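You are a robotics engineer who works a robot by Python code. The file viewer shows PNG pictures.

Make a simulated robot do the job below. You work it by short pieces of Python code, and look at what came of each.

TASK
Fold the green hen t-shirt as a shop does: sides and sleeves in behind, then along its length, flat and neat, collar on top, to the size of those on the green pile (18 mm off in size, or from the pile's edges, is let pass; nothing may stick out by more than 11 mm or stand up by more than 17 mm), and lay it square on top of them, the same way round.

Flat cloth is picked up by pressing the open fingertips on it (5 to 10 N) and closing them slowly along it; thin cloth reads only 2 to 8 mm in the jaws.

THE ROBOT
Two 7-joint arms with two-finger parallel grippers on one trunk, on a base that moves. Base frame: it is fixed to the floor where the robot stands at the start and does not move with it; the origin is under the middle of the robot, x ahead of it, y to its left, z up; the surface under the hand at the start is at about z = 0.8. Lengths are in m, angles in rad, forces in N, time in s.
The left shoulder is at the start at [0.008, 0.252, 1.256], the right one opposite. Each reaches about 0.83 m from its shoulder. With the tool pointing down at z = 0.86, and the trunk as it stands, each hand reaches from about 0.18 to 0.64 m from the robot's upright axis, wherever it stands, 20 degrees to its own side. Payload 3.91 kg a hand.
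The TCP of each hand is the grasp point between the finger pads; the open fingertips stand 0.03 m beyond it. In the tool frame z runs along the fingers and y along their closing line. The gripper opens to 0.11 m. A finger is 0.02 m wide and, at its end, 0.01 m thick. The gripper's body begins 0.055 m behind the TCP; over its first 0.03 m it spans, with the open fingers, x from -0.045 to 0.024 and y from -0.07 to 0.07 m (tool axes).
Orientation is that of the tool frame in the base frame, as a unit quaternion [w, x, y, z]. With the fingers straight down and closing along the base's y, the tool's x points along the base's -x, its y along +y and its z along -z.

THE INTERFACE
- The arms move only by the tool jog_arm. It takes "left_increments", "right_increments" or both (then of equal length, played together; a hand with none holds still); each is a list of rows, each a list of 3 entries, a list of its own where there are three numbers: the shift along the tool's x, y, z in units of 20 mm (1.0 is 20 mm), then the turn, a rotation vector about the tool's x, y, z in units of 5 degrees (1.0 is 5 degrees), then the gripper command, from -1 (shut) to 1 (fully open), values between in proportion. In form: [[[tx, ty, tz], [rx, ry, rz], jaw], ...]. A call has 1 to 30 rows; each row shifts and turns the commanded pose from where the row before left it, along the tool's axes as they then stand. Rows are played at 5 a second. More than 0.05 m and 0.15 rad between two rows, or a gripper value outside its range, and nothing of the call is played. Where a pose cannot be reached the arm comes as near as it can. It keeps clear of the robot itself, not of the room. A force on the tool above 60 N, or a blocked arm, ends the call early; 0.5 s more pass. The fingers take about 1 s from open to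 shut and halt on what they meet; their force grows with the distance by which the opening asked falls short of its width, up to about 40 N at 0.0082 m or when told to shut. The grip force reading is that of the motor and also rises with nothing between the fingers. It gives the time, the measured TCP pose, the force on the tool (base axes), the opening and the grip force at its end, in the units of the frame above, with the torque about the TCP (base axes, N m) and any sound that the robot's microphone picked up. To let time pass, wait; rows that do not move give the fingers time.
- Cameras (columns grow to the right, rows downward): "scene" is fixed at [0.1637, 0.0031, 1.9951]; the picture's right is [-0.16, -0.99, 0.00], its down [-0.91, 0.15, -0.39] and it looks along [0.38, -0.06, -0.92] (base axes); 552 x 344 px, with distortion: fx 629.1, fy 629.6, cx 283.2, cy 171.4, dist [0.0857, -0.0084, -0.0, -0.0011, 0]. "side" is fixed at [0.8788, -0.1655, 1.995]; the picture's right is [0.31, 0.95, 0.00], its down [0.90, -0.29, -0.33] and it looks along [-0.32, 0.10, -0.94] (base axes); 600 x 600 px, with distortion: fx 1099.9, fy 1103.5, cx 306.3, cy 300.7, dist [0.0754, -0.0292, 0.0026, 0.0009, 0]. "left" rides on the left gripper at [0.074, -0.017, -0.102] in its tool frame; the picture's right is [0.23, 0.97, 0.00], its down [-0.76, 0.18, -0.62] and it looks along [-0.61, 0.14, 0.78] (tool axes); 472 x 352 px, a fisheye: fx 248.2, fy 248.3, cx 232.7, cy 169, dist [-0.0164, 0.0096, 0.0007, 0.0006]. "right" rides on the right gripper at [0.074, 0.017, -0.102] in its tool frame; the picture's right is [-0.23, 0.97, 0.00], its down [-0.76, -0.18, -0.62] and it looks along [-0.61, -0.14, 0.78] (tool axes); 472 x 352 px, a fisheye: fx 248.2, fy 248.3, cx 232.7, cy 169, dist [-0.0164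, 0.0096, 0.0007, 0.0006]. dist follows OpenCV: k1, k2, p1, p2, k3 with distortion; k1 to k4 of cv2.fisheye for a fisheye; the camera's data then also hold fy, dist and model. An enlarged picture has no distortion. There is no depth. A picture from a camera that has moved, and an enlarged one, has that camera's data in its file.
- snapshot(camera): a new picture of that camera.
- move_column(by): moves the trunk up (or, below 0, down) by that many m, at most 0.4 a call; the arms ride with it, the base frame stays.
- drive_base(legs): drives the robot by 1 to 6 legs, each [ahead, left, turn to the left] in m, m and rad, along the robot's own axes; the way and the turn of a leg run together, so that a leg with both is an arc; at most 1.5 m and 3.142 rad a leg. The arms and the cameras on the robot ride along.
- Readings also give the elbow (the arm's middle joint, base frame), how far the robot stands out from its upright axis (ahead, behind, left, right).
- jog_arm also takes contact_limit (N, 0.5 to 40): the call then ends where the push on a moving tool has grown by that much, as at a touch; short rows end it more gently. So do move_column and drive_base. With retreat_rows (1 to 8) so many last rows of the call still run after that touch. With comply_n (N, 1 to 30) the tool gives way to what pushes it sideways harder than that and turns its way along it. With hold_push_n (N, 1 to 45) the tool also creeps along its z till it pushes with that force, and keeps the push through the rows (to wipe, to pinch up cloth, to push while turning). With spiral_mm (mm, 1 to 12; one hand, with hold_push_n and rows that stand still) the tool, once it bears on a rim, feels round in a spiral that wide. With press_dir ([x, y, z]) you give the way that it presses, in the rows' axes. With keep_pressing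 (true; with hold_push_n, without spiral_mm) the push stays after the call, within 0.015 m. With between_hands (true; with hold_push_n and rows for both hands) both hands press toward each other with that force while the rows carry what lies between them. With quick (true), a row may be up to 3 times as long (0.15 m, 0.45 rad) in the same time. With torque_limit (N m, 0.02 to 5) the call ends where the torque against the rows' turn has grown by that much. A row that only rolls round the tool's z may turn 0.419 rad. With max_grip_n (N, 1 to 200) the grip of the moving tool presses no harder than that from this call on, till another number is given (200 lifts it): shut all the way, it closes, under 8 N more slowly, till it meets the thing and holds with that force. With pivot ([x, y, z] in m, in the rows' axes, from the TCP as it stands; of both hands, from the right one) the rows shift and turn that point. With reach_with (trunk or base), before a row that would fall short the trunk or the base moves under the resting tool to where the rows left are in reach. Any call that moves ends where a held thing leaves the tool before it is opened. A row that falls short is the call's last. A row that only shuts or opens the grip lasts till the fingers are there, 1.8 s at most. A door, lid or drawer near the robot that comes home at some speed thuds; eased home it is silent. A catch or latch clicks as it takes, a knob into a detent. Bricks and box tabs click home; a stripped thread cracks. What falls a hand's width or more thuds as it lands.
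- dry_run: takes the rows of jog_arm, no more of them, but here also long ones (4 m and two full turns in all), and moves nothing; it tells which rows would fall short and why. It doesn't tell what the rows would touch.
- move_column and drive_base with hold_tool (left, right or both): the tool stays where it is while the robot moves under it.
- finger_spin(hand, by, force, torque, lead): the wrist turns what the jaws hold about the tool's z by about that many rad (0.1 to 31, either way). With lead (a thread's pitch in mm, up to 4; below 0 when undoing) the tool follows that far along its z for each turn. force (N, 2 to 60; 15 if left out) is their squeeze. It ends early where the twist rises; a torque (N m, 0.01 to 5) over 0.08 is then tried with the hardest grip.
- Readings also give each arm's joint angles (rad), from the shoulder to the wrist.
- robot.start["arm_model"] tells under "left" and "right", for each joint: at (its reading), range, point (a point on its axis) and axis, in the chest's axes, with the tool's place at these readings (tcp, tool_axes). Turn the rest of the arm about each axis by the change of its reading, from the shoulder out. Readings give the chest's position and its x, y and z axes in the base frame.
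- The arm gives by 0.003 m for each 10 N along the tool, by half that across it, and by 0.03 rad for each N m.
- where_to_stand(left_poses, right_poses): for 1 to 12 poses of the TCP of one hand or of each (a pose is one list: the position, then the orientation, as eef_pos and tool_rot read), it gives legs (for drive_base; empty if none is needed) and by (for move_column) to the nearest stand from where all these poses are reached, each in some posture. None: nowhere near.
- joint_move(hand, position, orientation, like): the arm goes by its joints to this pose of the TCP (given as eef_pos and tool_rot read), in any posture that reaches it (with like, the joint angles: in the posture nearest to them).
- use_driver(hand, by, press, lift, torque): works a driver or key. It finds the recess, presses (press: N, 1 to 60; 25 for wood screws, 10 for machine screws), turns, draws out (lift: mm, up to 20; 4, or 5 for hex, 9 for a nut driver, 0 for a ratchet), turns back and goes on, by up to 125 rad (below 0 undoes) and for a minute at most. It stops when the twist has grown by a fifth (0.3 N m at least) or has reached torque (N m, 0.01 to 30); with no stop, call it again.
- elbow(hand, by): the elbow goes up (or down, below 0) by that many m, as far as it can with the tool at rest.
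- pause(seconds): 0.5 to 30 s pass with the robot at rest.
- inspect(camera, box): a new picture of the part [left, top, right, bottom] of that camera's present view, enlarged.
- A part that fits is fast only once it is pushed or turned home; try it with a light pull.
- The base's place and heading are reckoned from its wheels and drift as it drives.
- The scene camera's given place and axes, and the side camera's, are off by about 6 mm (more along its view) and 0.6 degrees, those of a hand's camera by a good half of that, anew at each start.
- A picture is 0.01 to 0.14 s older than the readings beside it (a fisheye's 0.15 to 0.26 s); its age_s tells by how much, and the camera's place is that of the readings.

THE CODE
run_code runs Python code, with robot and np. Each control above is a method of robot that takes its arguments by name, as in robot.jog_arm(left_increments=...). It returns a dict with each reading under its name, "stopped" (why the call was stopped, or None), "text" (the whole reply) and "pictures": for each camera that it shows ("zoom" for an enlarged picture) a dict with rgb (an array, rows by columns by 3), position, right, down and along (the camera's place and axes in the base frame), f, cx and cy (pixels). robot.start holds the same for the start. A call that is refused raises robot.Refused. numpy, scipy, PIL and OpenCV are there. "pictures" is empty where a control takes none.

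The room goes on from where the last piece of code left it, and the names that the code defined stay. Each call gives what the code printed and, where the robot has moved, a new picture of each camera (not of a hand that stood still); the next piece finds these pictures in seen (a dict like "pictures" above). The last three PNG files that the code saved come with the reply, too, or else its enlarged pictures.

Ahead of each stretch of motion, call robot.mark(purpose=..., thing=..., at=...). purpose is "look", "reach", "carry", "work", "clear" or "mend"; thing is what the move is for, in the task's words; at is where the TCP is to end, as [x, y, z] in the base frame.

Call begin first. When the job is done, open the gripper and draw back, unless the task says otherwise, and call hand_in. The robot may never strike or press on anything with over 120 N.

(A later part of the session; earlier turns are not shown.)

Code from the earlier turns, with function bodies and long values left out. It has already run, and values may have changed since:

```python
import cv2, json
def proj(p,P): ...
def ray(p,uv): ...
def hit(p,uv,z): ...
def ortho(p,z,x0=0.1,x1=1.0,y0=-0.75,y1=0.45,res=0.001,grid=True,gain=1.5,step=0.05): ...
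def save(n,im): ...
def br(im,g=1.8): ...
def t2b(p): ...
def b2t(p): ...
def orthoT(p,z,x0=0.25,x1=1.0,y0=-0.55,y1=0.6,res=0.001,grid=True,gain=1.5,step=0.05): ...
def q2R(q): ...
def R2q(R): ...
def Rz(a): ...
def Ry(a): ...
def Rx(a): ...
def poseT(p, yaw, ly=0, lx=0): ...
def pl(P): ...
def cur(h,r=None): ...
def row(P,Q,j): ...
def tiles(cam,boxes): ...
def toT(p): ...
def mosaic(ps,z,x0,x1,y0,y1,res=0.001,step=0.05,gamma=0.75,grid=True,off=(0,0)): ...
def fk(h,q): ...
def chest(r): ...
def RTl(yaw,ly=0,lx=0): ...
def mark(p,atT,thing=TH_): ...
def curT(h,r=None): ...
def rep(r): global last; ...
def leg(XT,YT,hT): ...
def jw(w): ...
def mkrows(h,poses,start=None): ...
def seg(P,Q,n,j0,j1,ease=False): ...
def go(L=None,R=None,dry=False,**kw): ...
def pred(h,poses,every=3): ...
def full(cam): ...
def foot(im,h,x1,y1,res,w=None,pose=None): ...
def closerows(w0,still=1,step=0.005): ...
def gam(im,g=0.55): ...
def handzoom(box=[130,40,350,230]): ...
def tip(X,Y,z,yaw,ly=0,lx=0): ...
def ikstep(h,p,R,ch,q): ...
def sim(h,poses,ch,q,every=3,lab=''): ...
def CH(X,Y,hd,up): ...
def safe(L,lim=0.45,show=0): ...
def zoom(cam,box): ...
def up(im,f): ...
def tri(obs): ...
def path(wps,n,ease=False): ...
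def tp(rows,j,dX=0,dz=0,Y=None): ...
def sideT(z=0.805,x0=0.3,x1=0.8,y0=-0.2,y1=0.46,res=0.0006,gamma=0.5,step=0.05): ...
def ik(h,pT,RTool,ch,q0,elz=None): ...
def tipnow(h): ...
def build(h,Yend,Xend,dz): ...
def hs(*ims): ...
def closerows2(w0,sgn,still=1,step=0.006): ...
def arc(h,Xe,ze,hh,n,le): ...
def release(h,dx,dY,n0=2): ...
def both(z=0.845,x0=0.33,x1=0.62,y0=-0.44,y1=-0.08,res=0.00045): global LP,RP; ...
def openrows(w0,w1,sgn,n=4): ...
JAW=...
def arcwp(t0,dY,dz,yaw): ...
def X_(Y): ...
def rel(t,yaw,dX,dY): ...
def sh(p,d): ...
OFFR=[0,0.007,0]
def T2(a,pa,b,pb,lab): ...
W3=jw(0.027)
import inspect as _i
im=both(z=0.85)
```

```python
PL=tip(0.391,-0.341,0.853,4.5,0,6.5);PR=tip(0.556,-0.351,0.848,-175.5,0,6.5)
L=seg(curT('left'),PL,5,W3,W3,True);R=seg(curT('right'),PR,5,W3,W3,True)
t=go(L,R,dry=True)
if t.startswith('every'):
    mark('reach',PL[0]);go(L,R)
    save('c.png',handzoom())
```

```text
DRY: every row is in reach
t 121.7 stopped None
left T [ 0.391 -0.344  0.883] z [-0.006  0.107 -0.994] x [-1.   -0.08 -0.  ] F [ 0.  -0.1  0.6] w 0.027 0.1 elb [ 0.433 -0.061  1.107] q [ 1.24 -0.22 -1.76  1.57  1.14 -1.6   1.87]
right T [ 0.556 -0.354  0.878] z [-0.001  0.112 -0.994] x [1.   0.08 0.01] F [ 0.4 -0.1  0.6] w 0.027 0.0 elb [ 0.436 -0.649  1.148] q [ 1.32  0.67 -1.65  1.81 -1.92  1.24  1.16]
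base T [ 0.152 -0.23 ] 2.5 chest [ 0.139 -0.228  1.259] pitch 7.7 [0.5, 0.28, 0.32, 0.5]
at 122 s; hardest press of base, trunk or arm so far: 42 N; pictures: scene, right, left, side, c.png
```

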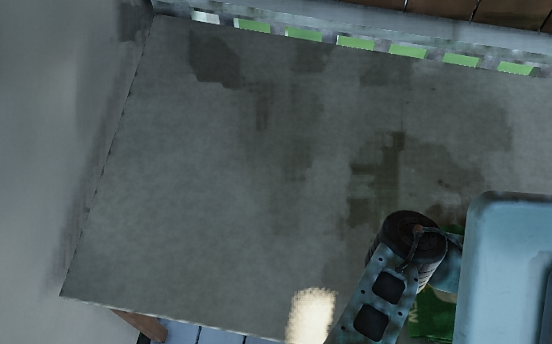

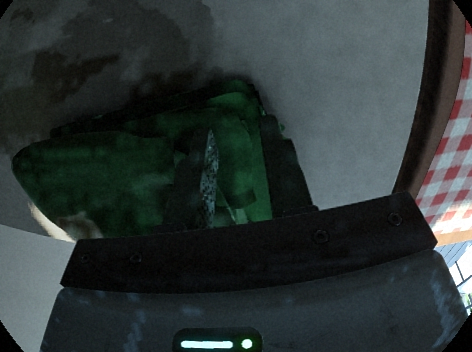

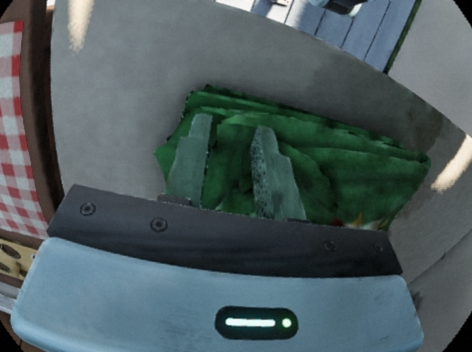

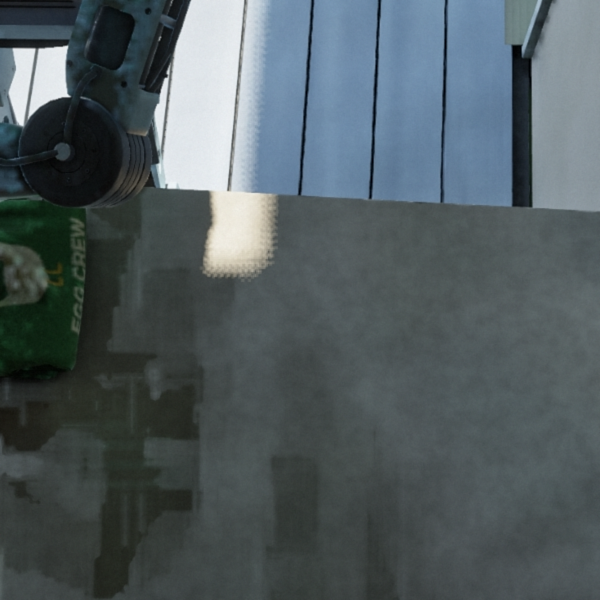

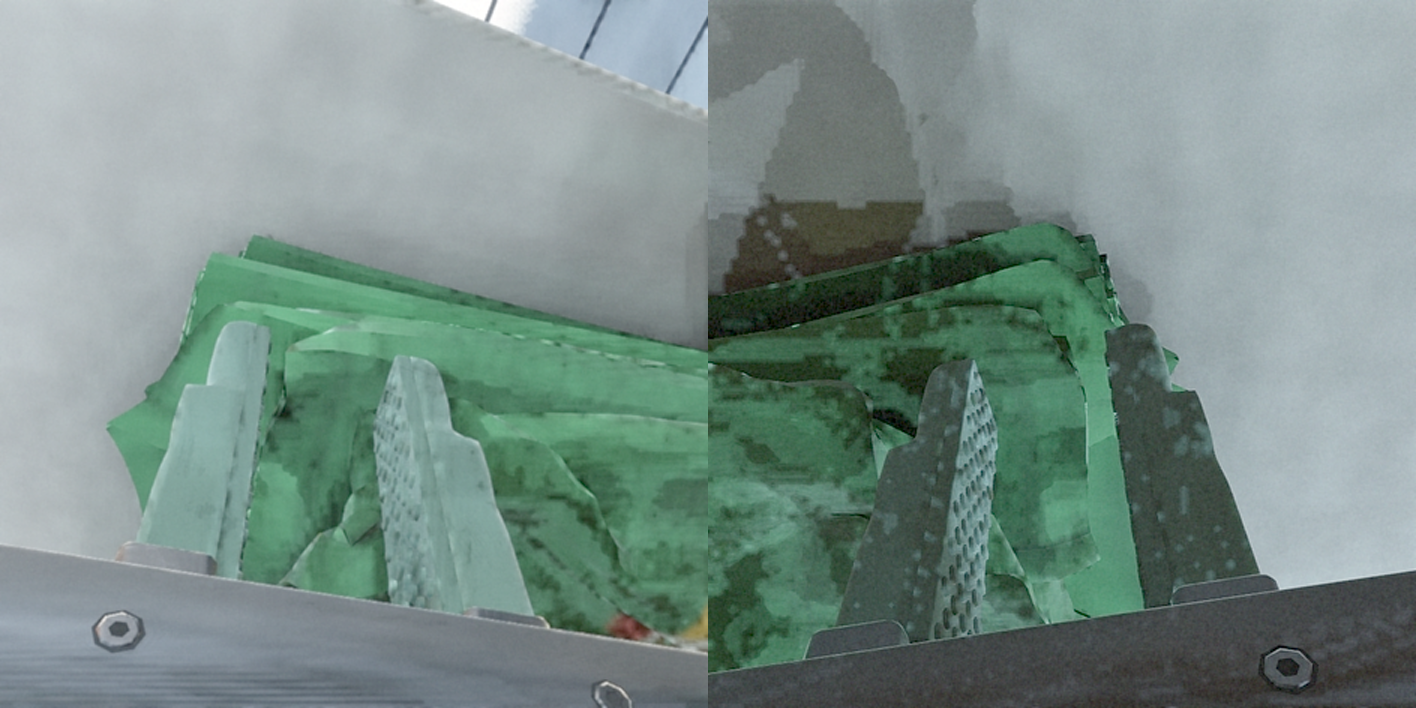

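```python
mark('reach',curT('left')[0]+np.array([0,0.011,-0.006]))
r=robot.jog_arm(left_increments=closerows2(0.027,+1,still=2),right_increments=closerows2(0.027,-1,still=2),hold_push_n=6)
JAW['left']=JAW['right']=-1
rep(r);print(r['text'][:400]);print(tipnow('left'),tipnow('right'))
save('c.png',handzoom())
```

```text
t 123.4 stopped None
left T [ 0.389 -0.333  0.879] z [-0.003  0.106 -0.994] x [-1.   -0.07 -0.  ] F [-0.1 -1.   5.2] w 0.0025 40.7 elb [ 0.434 -0.05   1.104] q [ 1.24 -0.18 -1.77  1.61  1.13 -1.6   1.88]
right T [ 0.555 -0.343  0.872] z [-0.003  0.112 -0.994] x [1.   0.08 0.01] F [-0.1 -2.5  6.3] w 0.0023 40.3 elb [ 0.441 -0.638  1.142] q [ 1.31  0.63 -1.65  1.79 -1.93  1.24  1.18]
base T [ 0.152 -0.23 ] 2.5 chest [ 0.138 -0.228  1.26 ] pitch 7.6 [0.5, 0.28, 0.32, 0.49]
time_s: 123.4
left_eef_pos: [0.2438, -0.4502, 0.8787]
left_tool_rot: [0.01, 0.145, 0.988, 0.052]
left_contact_force: [-0.5, -0.9, 5.2]
left_moment: [0.02, -0.04, 0.0]
left_gripper_width: 0.0025
left_gripper_force: 40.7
left_joint angles: [1.237, -0.18, -1.766, 1.607, 1.127, -1.599, 1.878]
left_elbow: [0.3871, -0.2019, 1.104]
right_eef_pos: [0.3954, -0.5194, 0.8724]
right_tool_rot: [-0.055, 0.988, 
[ 0.389 -0.33   0.849] [ 0.555 -0.34   0.843]
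at 124 s; hardest press of base, trunk or arm so far: 42 N; pictures: scene, right, left, side, c.png
```

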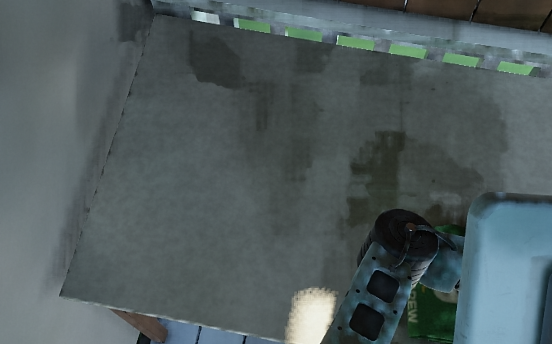

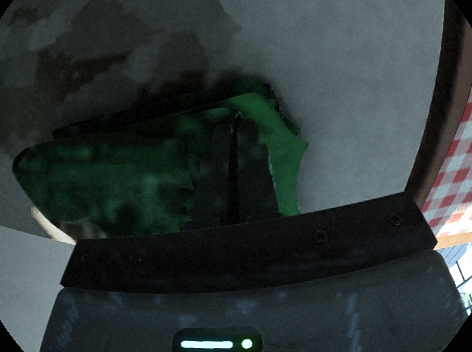

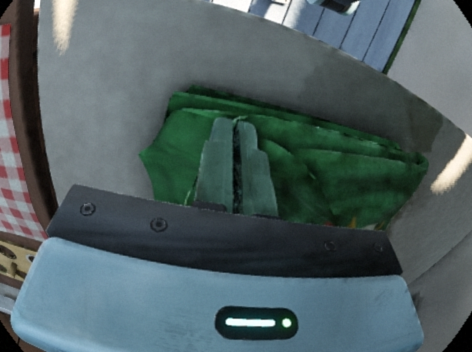

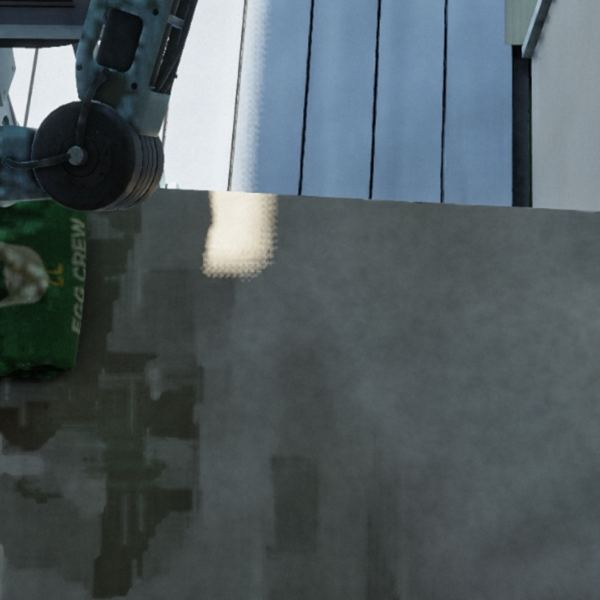

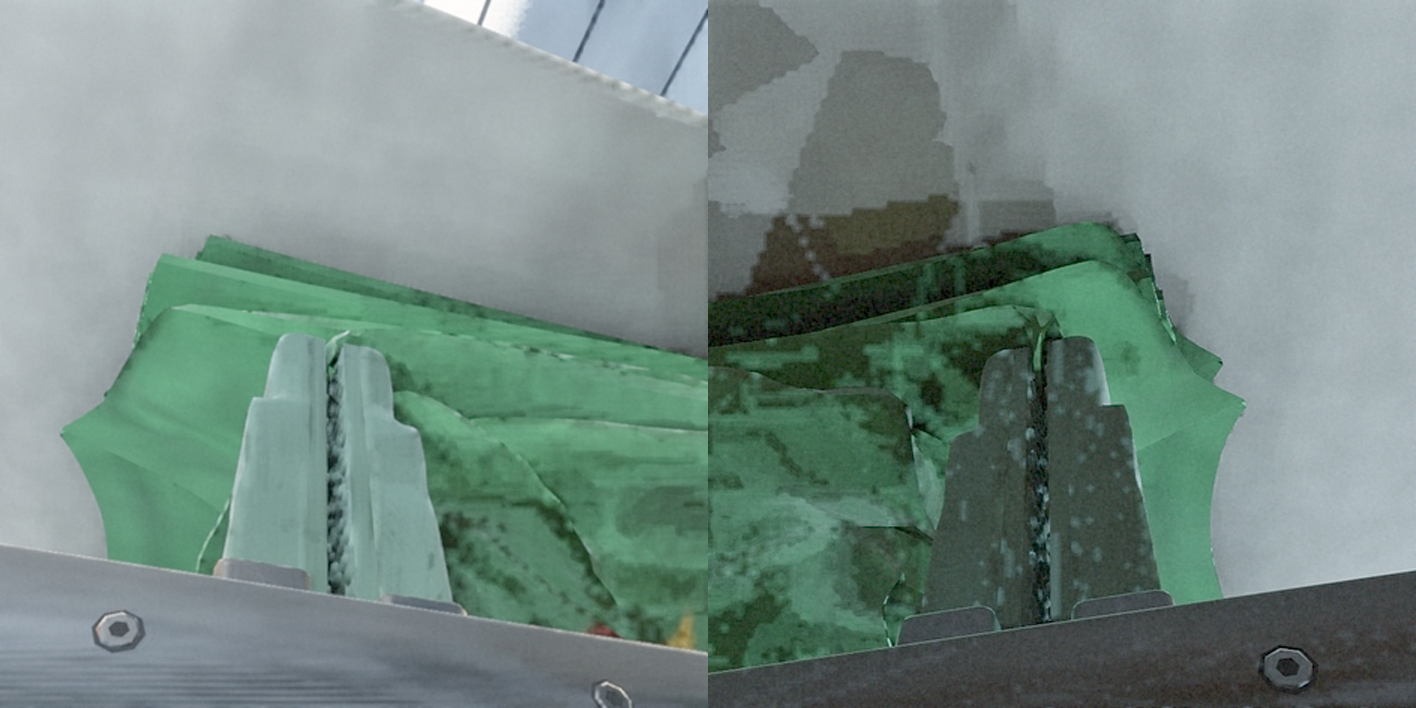

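```python
a=tipnow('left');b=tipnow('right')
Lw=[[a[0],a[1],a[2],4.5,0,6.5],[a[0],a[1]-0.003,a[2]+0.006,4.5,0,6.5],[a[0]+0.001,a[1]-0.024,a[2]+0.007,4.5,0,6.5]]
Rw=[[b[0],b[1],b[2],-175.5,0,6.5],[b[0],b[1]-0.003,b[2]+0.006,-175.5,0,6.5],[b[0]+0.001,b[1]-0.024,b[2]+0.007,-175.5,0,6.5]]
L=tp(path(Lw,8,True),-1);R=tp(path(Rw,8,True),-1)
t=go(L,R,dry=True)
if t.startswith('every'):
    mark('carry',L[-1][0]);go(L,R)
    print(tipnow('left'),tipnow('right'))
    save('a.png',both(z=0.85))
    save('b.png',sideT(z=0.86,x0=0.32,x1=0.62,y0=-0.2,y1=0.0,res=0.0004,step=0.02))
    save('c.png',handzoom())
```

```text
DRY: every row is in reach
t 125.5 stopped None
left T [ 0.39  -0.357  0.884] z [ 0.002  0.117 -0.993] x [-1.   -0.08 -0.01] F [0.1 0.9 0.1] w 0.0023 40.0 elb [ 0.428 -0.074  1.107] q [ 1.23 -0.26 -1.75  1.52  1.13 -1.62  1.87]
right T [ 0.556 -0.366  0.877] z [-0.003  0.114 -0.993] x [1.   0.08 0.01] F [0.2 0.4 0.6] w 0.0023 39.9 elb [ 0.431 -0.657  1.148] q [ 1.31  0.7  -1.64  1.82 -1.91  1.23  1.14]
base T [ 0.152 -0.23 ] 2.5 chest [ 0.139 -0.228  1.259] pitch 7.7 [0.5, 0.28, 0.32, 0.51]
[ 0.39  -0.353  0.855] [ 0.556 -0.363  0.848]
at 126 s; hardest press of base, trunk or arm so far: 42 N; pictures: scene, right, left, side, a.png, b.png, c.png
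```

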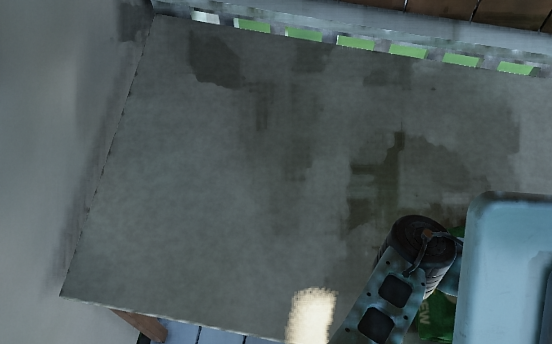

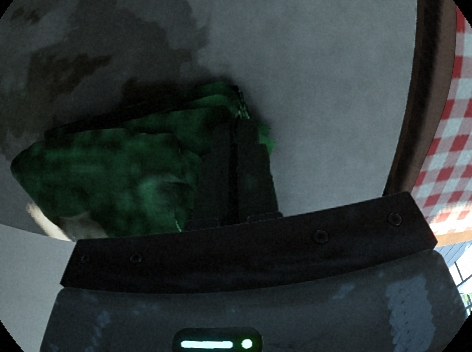

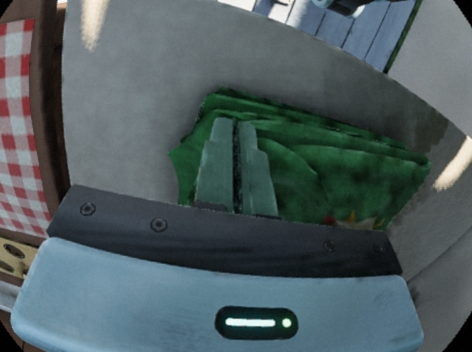

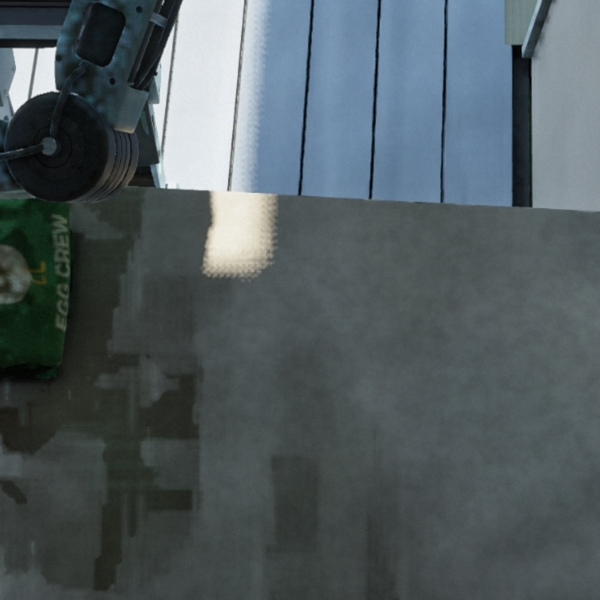

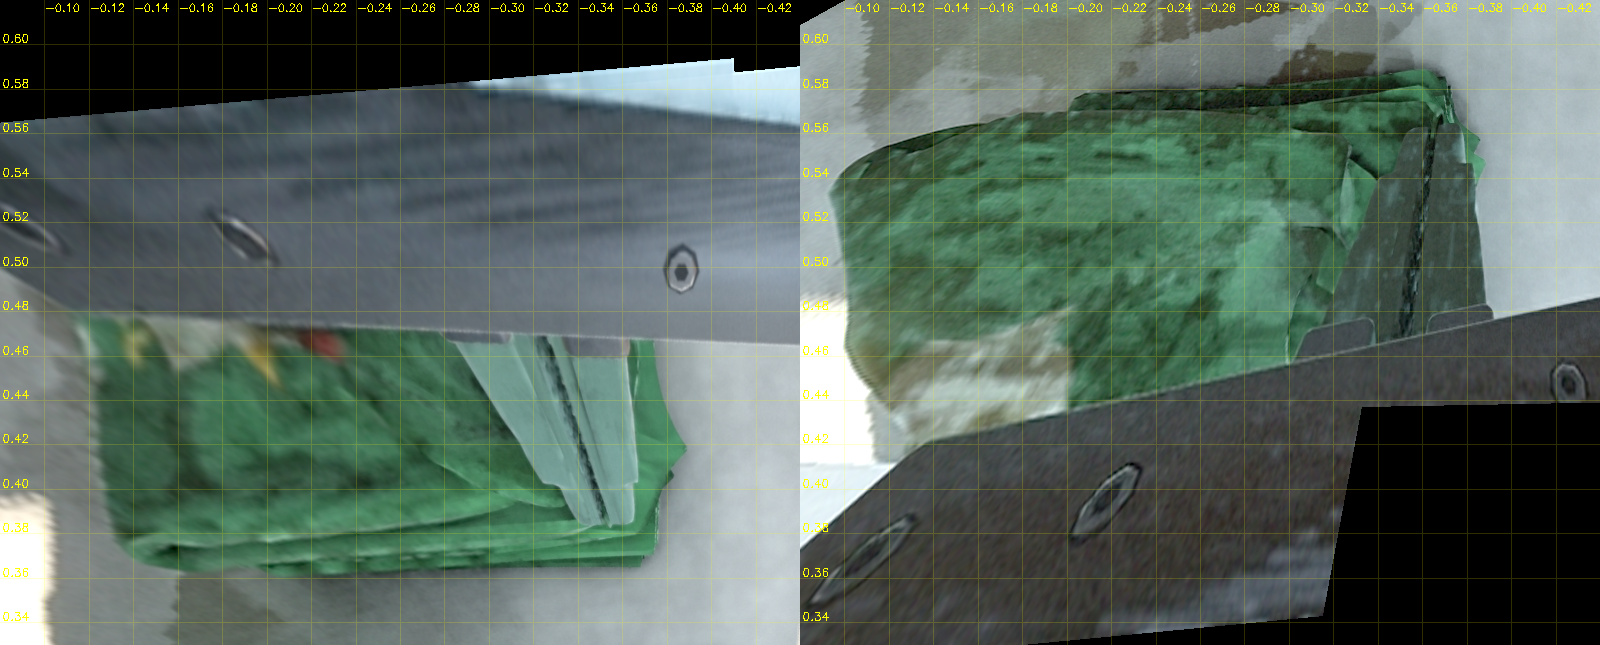

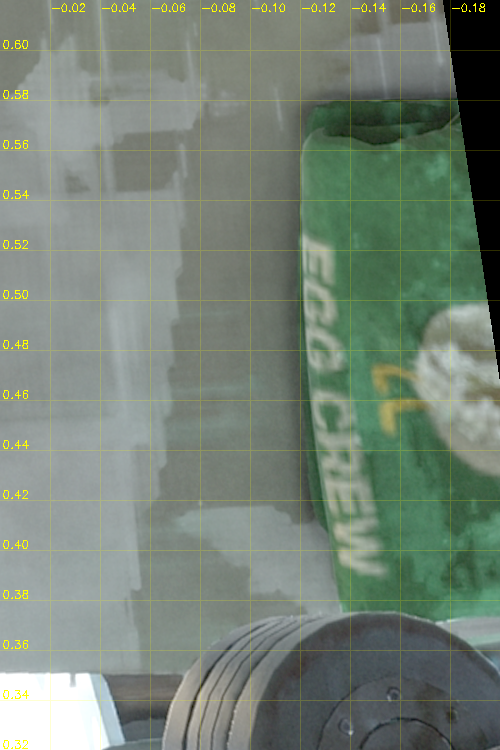

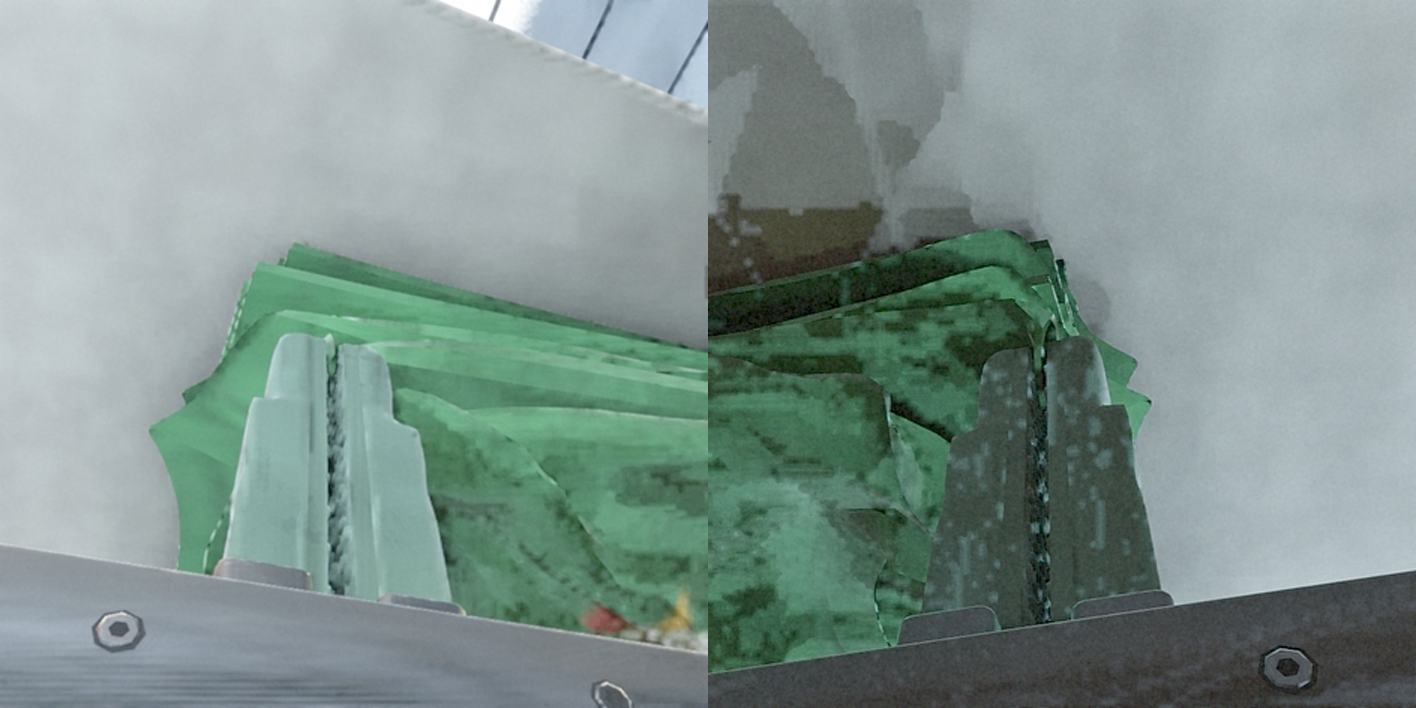

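```python
a=tipnow('left');b=tipnow('right')
PL=tip(a[0],a[1]-0.003,0.852,4.5,0,6.5);PR=tip(b[0],b[1]-0.005,0.846,-175.5,0,6.5)
L=seg(curT('left'),PL,3,-1,-1);R=seg(curT('right'),PR,3,-1,-1)
mark('carry',PL[0]);go(L,R)
print(tipnow('left'),tipnow('right'))
save('b.png',sideT(z=0.86,x0=0.32,x1=0.62,y0=-0.2,y1=0.0,res=0.0004,step=0.02))
save('c.png',handzoom())
```

```text
t 126.8 stopped None
left T [ 0.39  -0.359  0.882] z [-0.006  0.117 -0.993] x [-1.   -0.07 -0.  ] F [-0.2  0.6  1. ] w 0.0023 40.2 elb [ 0.427 -0.076  1.106] q [ 1.23 -0.26 -1.75  1.5   1.14 -1.61  1.85]
right T [ 0.555 -0.372  0.876] z [ 0.004  0.118 -0.993] x [1.   0.08 0.01] F [0.3 0.8 0.8] w 0.0023 40.0 elb [ 0.428 -0.663  1.148] q [ 1.31  0.72 -1.64  1.83 -1.92  1.22  1.13]
base T [ 0.152 -0.23 ] 2.5 chest [ 0.138 -0.228  1.259] pitch 7.7 [0.49, 0.28, 0.32, 0.51]
[ 0.39  -0.355  0.852] [ 0.555 -0.368  0.846]
at 127 s; hardest press of base, trunk or arm so far: 42 N; pictures: scene, right, side, b.png, c.png
```

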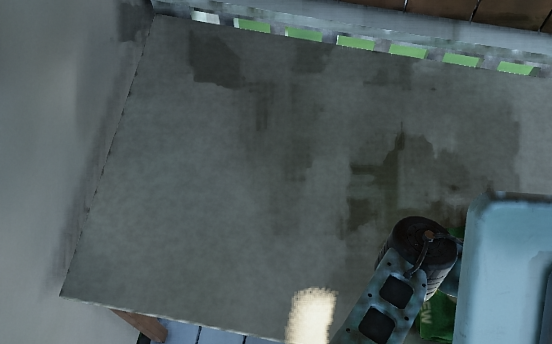

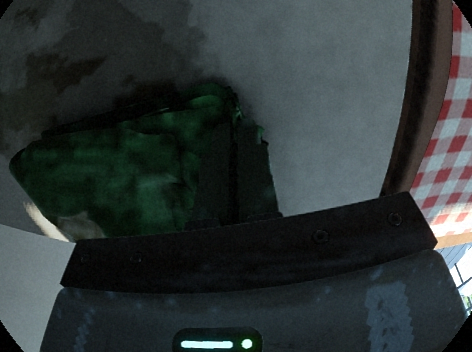

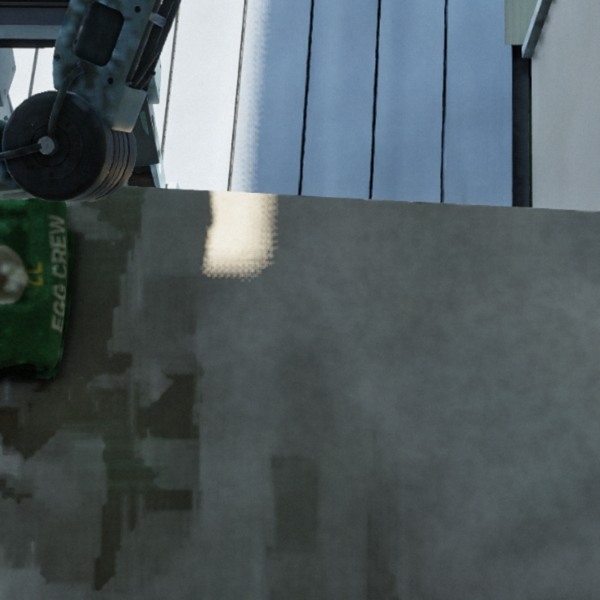

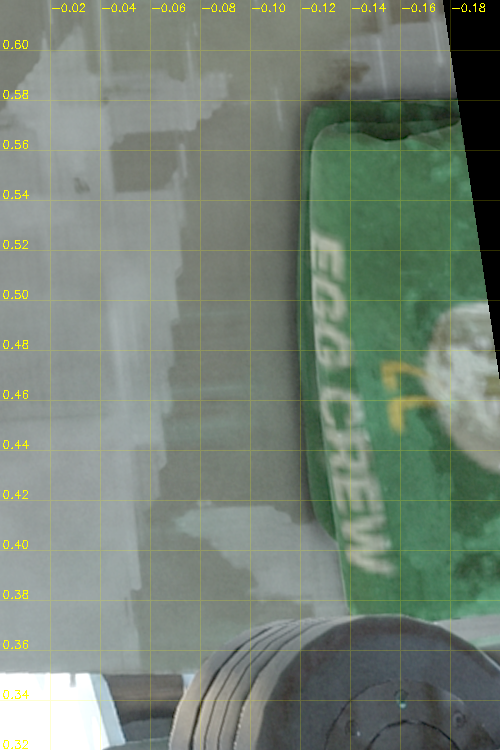

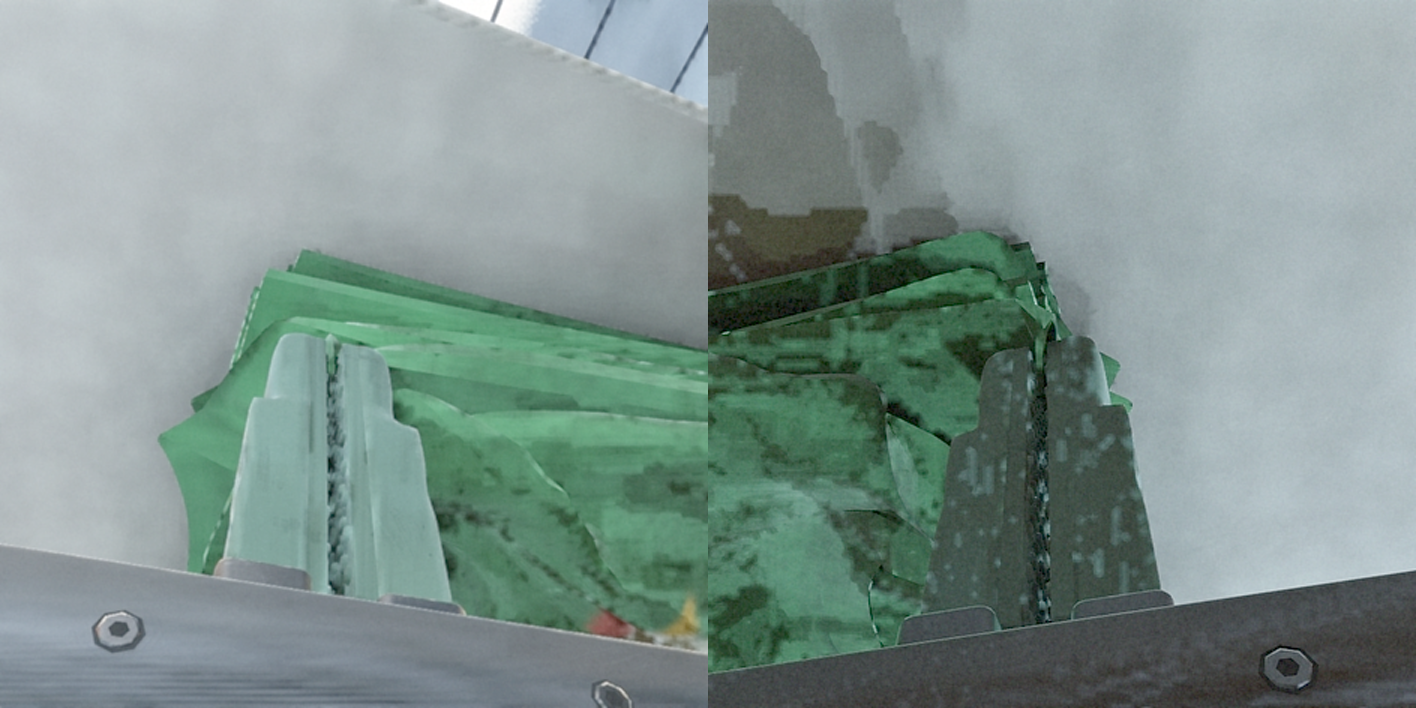

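```python
a=tipnow('left');b=tipnow('right')
W4=jw(0.016)
L=[(*curT('left'),W4)]*2+tp(path([[a[0],a[1],a[2],4.5,0,6.5],[a[0],a[1]-0.002,0.885,4.5,0,5],[a[0]+0.004,a[1]+0.012,0.925,4.5,0,2],[a[0]+0.008,a[1]+0.04,0.94,4.5,0,0]],8,True),W4)
R=[(*curT('right'),W4)]*2+tp(path([[b[0],b[1],b[2],-175.5,0,6.5],[b[0],b[1]-0.002,0.88,-175.5,0,5],[b[0]-0.002,b[1]+0.012,0.92,-175.5,0,2],[b[0]-0.004,b[1]+0.045,0.935,-175.5,0,0]],8,True),W4)
t=go(L,R,dry=True)
if t.startswith('every'):
    mark('clear',L[-1][0]);go(L,R)
    print(tipnow('left'),tipnow('right'))
    save('a.png',both(z=0.86))
    save('b.png',sideT(z=0.86,x0=0.32,x1=0.62,y0=-0.2,y1=0.0,res=0.0004,step=0.02))
    save('c.png',handzoom())
```

```text
DRY: every row is in reach
t 134.2 stopped None
left T [ 0.397 -0.315  0.97 ] z [ 0.003 -0.003 -1.   ] x [-1.   -0.08 -0.  ] F [0.4 0.1 0. ] w 0.0163 0.0 elb [ 0.456 -0.013  1.136] q [ 1.34 -0.07 -1.58  1.85  1.22 -1.68  1.93]
right T [ 0.552 -0.322  0.965] z [ 0.001 -0.004 -1.   ] x [1.   0.08 0.  ] F [0.7 0.3 0.2] w 0.0163 0.0 elb [ 0.468 -0.616  1.188] q [ 1.49  0.56 -1.61  1.89 -1.8   1.49  1.31]
base T [ 0.152 -0.23 ] 2.5 chest [ 0.139 -0.228  1.259] pitch 7.8 [0.49, 0.28, 0.31, 0.46]
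[ 0.397 -0.315  0.94 ] [ 0.552 -0.322  0.935]
at 134 s; hardest press of base, trunk or arm so far: 42 N; pictures: scene, right, left, side, a.png, b.png, c.png
```

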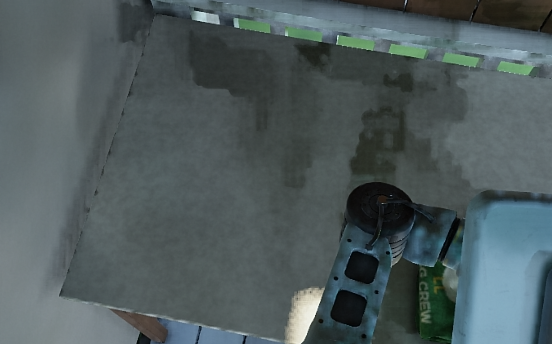

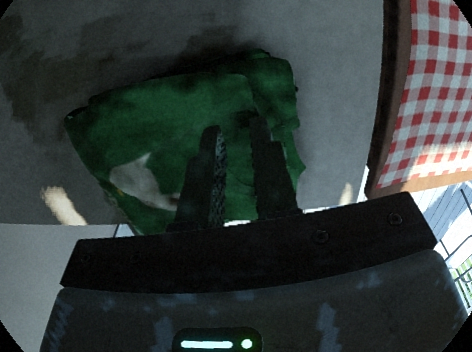

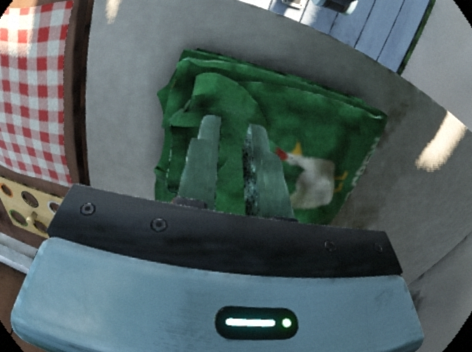

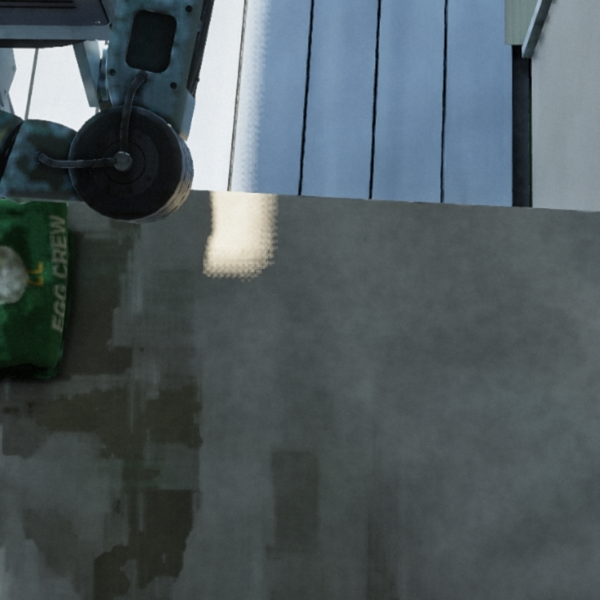

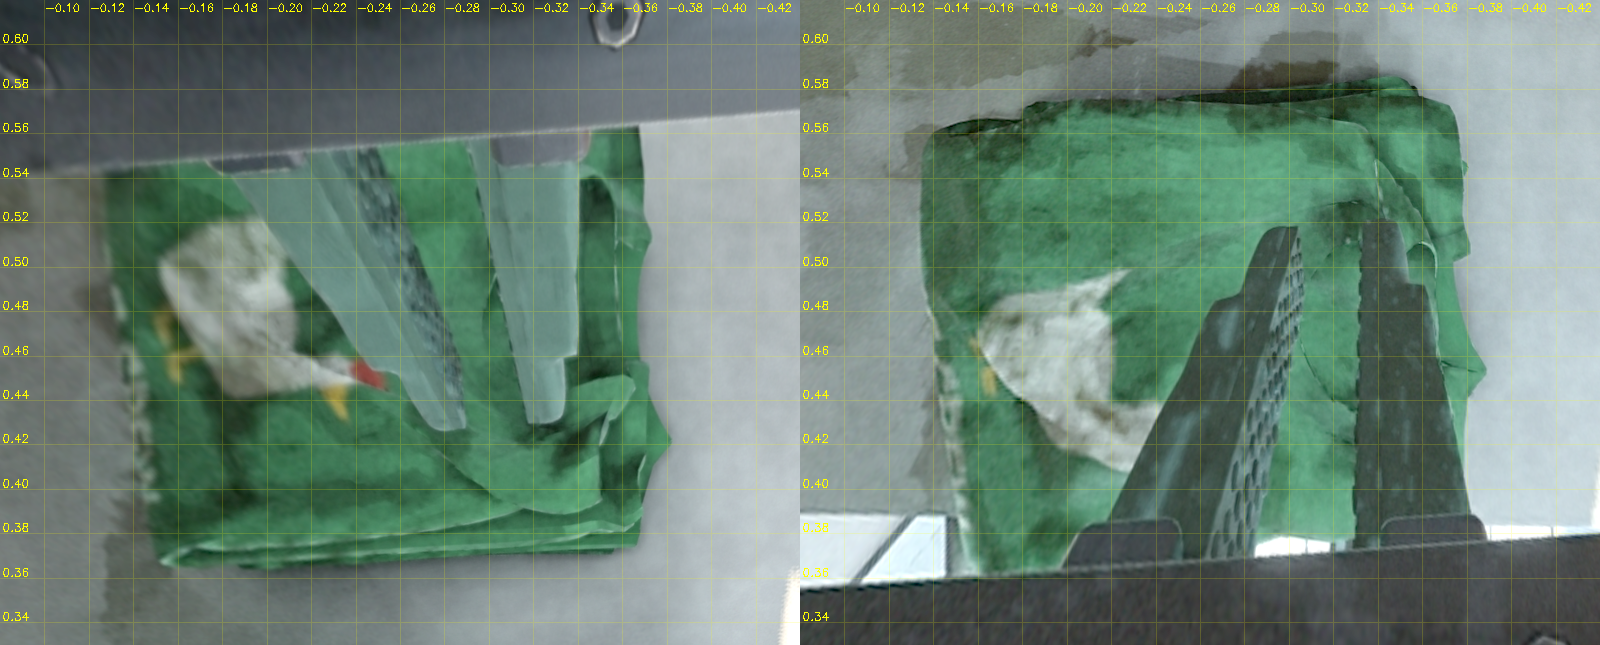

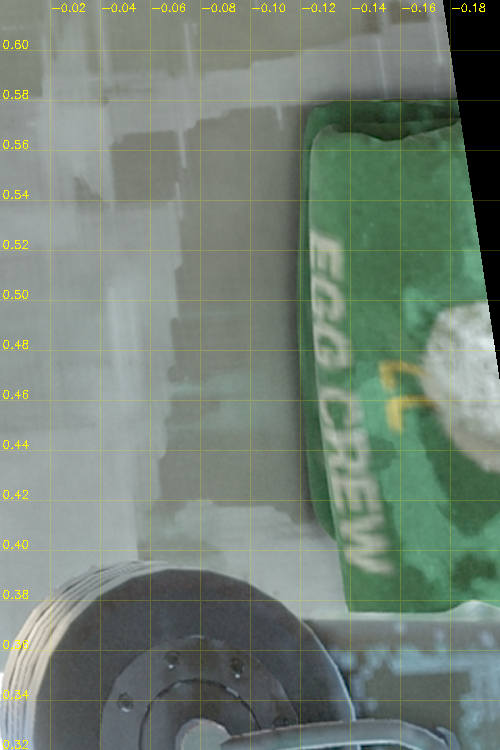

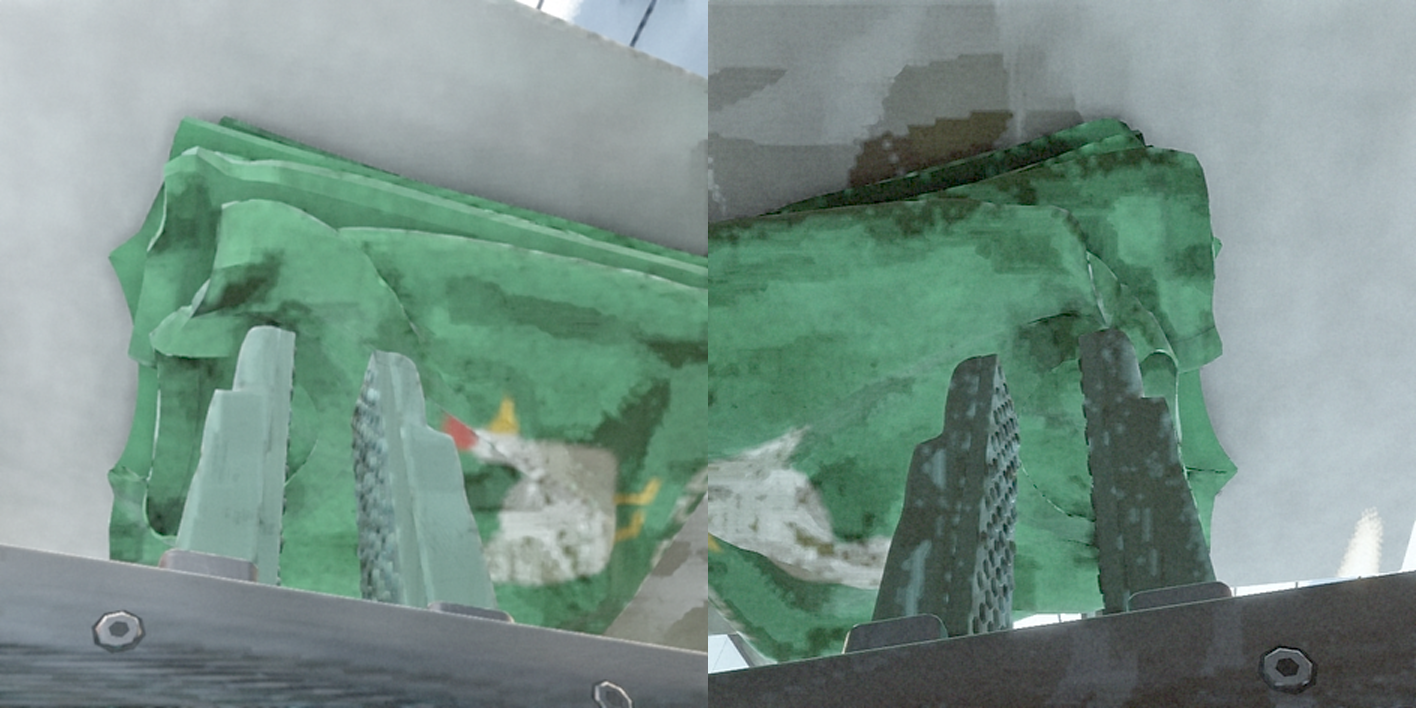

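```python
zl=robot.inspect(camera='left',box=[140,55,280,205])['pictures']['zoom']
zr=robot.inspect(camera='right',box=[190,50,330,225])['pictures']['zoom']
print(zl['rgb'].shape,zr['rgb'].shape)
def avg(cam,box,n=6):
    ps=[robot.inspect(camera=cam,box=box)['pictures']['zoom'] for _ in range(n)]
    p=dict(ps[0]);p['rgb']=np.mean([q['rgb'].astype(float) for q in ps],0).round().astype(np.uint8);return p
zl=avg('left',[140,55,280,205]);zr=avg('right',[190,50,330,225])
def enh(im,s=2.5):
    g=im.astype(float).mean(2);lo,hi=np.percentile(g,2),np.percentile(g[(im[...,1]>im[...,0]*1.3)],99.5)
    o=np.clip((im.astype(float)-lo*0.6)/(hi*1.7-lo*0.6),0,1)**0.7*255
    return cv2.resize(o.astype(np.uint8),None,fx=s,fy=s,interpolation=cv2.INTER_CUBIC)
save('a.png',enh(zl['rgb']));save('b.png',enh(zr['rgb']))
```

```text
(472, 472, 3) (472, 472, 3)
at 134 s; hardest press of base, trunk or arm so far: 42 N; pictures: a.png, b.png
```

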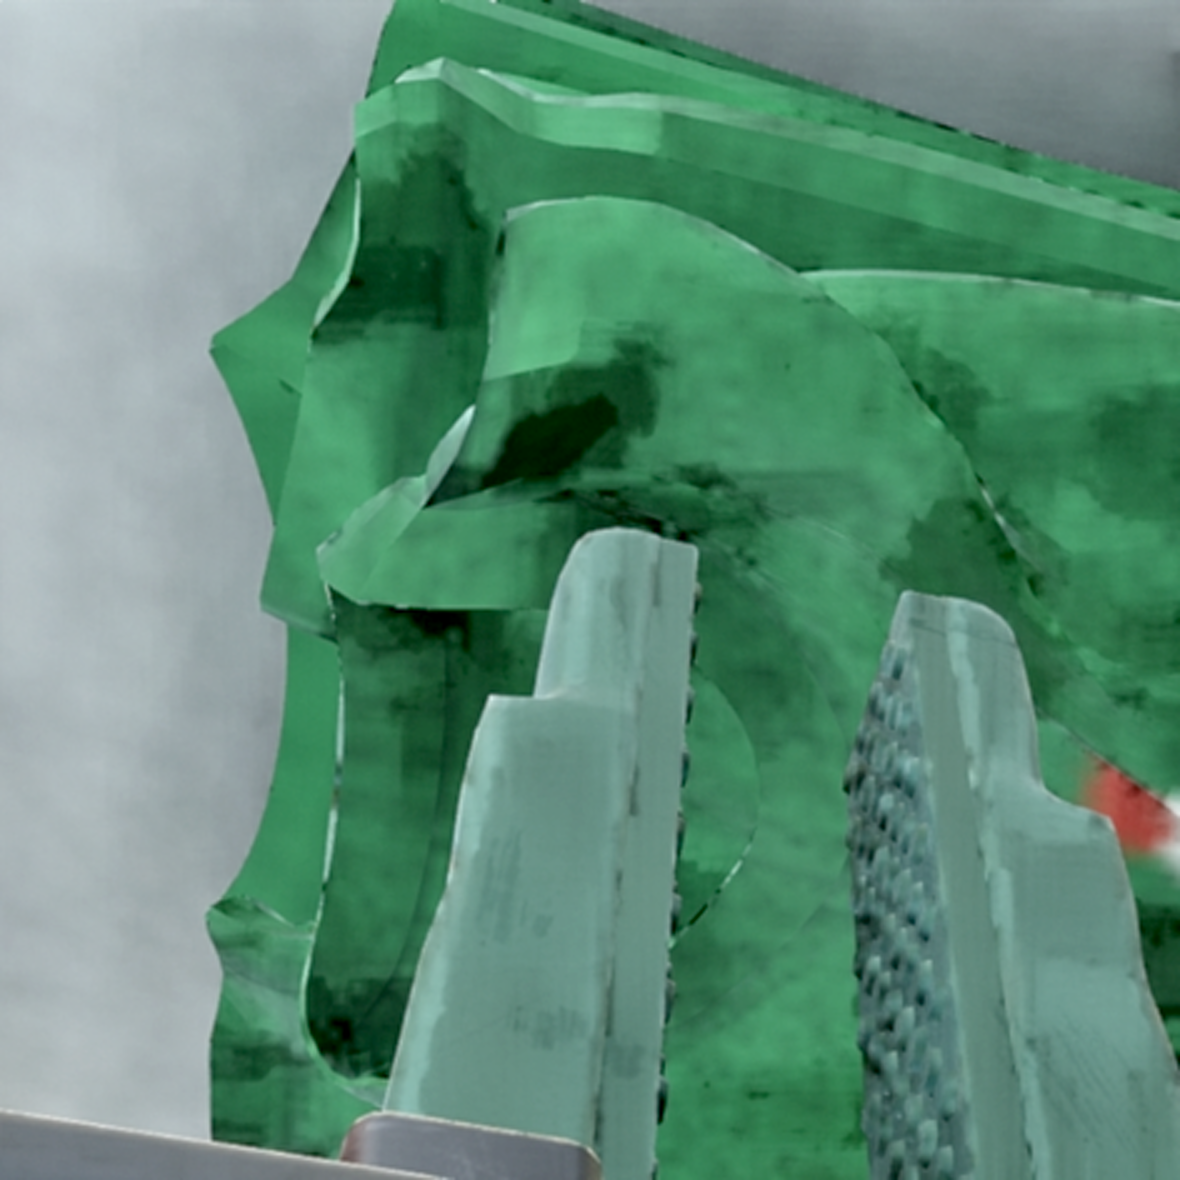

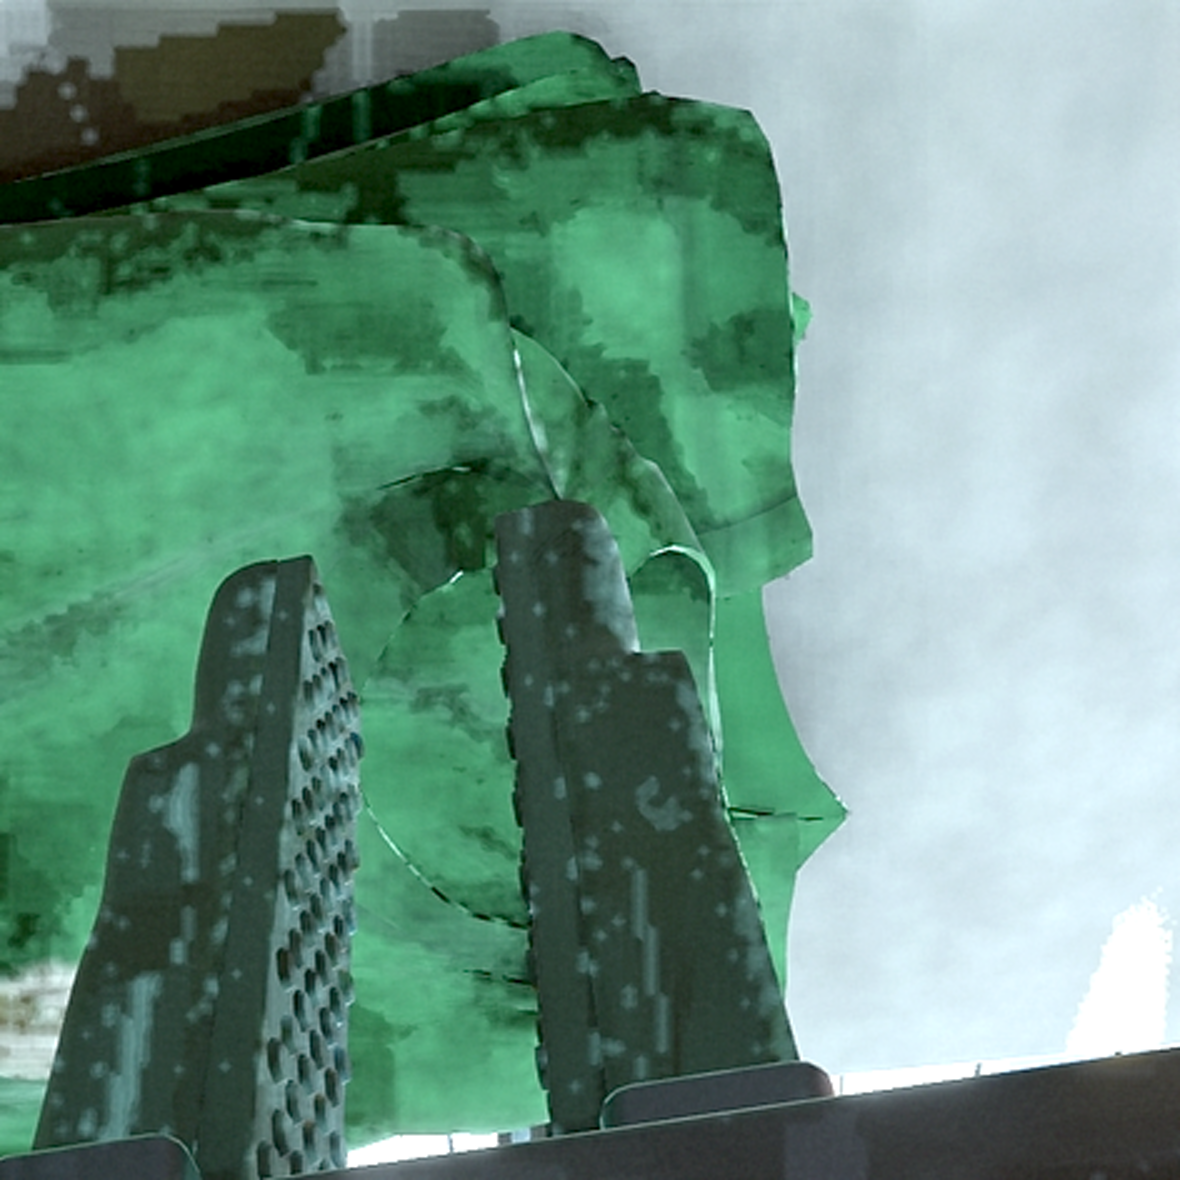

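```python
ZR=sh(zr,OFFR)
def T2(a,b):return tri([(zl,np.array(a)/2.5),(ZR,np.array(b)/2.5)])
print('pile near neck',T2((211,347),(848,812)))
print('far hem flap',T2((207,918),(812,555)))
print('front neckline',T2((758,790),(358,740)))
print('far loop',T2((305,1020),(708,572)), T2((330,1070),(680,548)))
# dense stereo by sweeping
LP=[avg('left',b,4) for b in ([120,40,260,200],[230,40,400,230])];RP=[avg('right',b,4) for b in ([50,60,220,240],[180,40,320,230])]
ims=[hs(mosaic(LP,z,0.35,0.6,-0.40,-0.11,0.0005,0.02,gamma=0.7),mosaic([sh(p,OFFR) for p in RP],z,0.35,0.6,-0.40,-0.11,0.0005,0.02,gamma=0.6)) for z in(0.865,0.88)]
save('a.png',np.vstack(ims))
```

```text
pile near neck (array([ 0.433, -0.388,  0.836]), [0.0011, 0.0011])
far hem flap (array([ 0.509, -0.373,  0.865]), [0.0007, 0.0007])
front neckline (array([ 0.473, -0.296,  0.847]), [0.0007, 0.0007])
far loop (array([ 0.515, -0.355,  0.876]), [0.001, 0.001]) (array([ 0.521, -0.35 ,  0.879]), [0.0015, 0.0015])
at 134 s; hardest press of base, trunk or arm so far: 42 N; pictures: a.png
```

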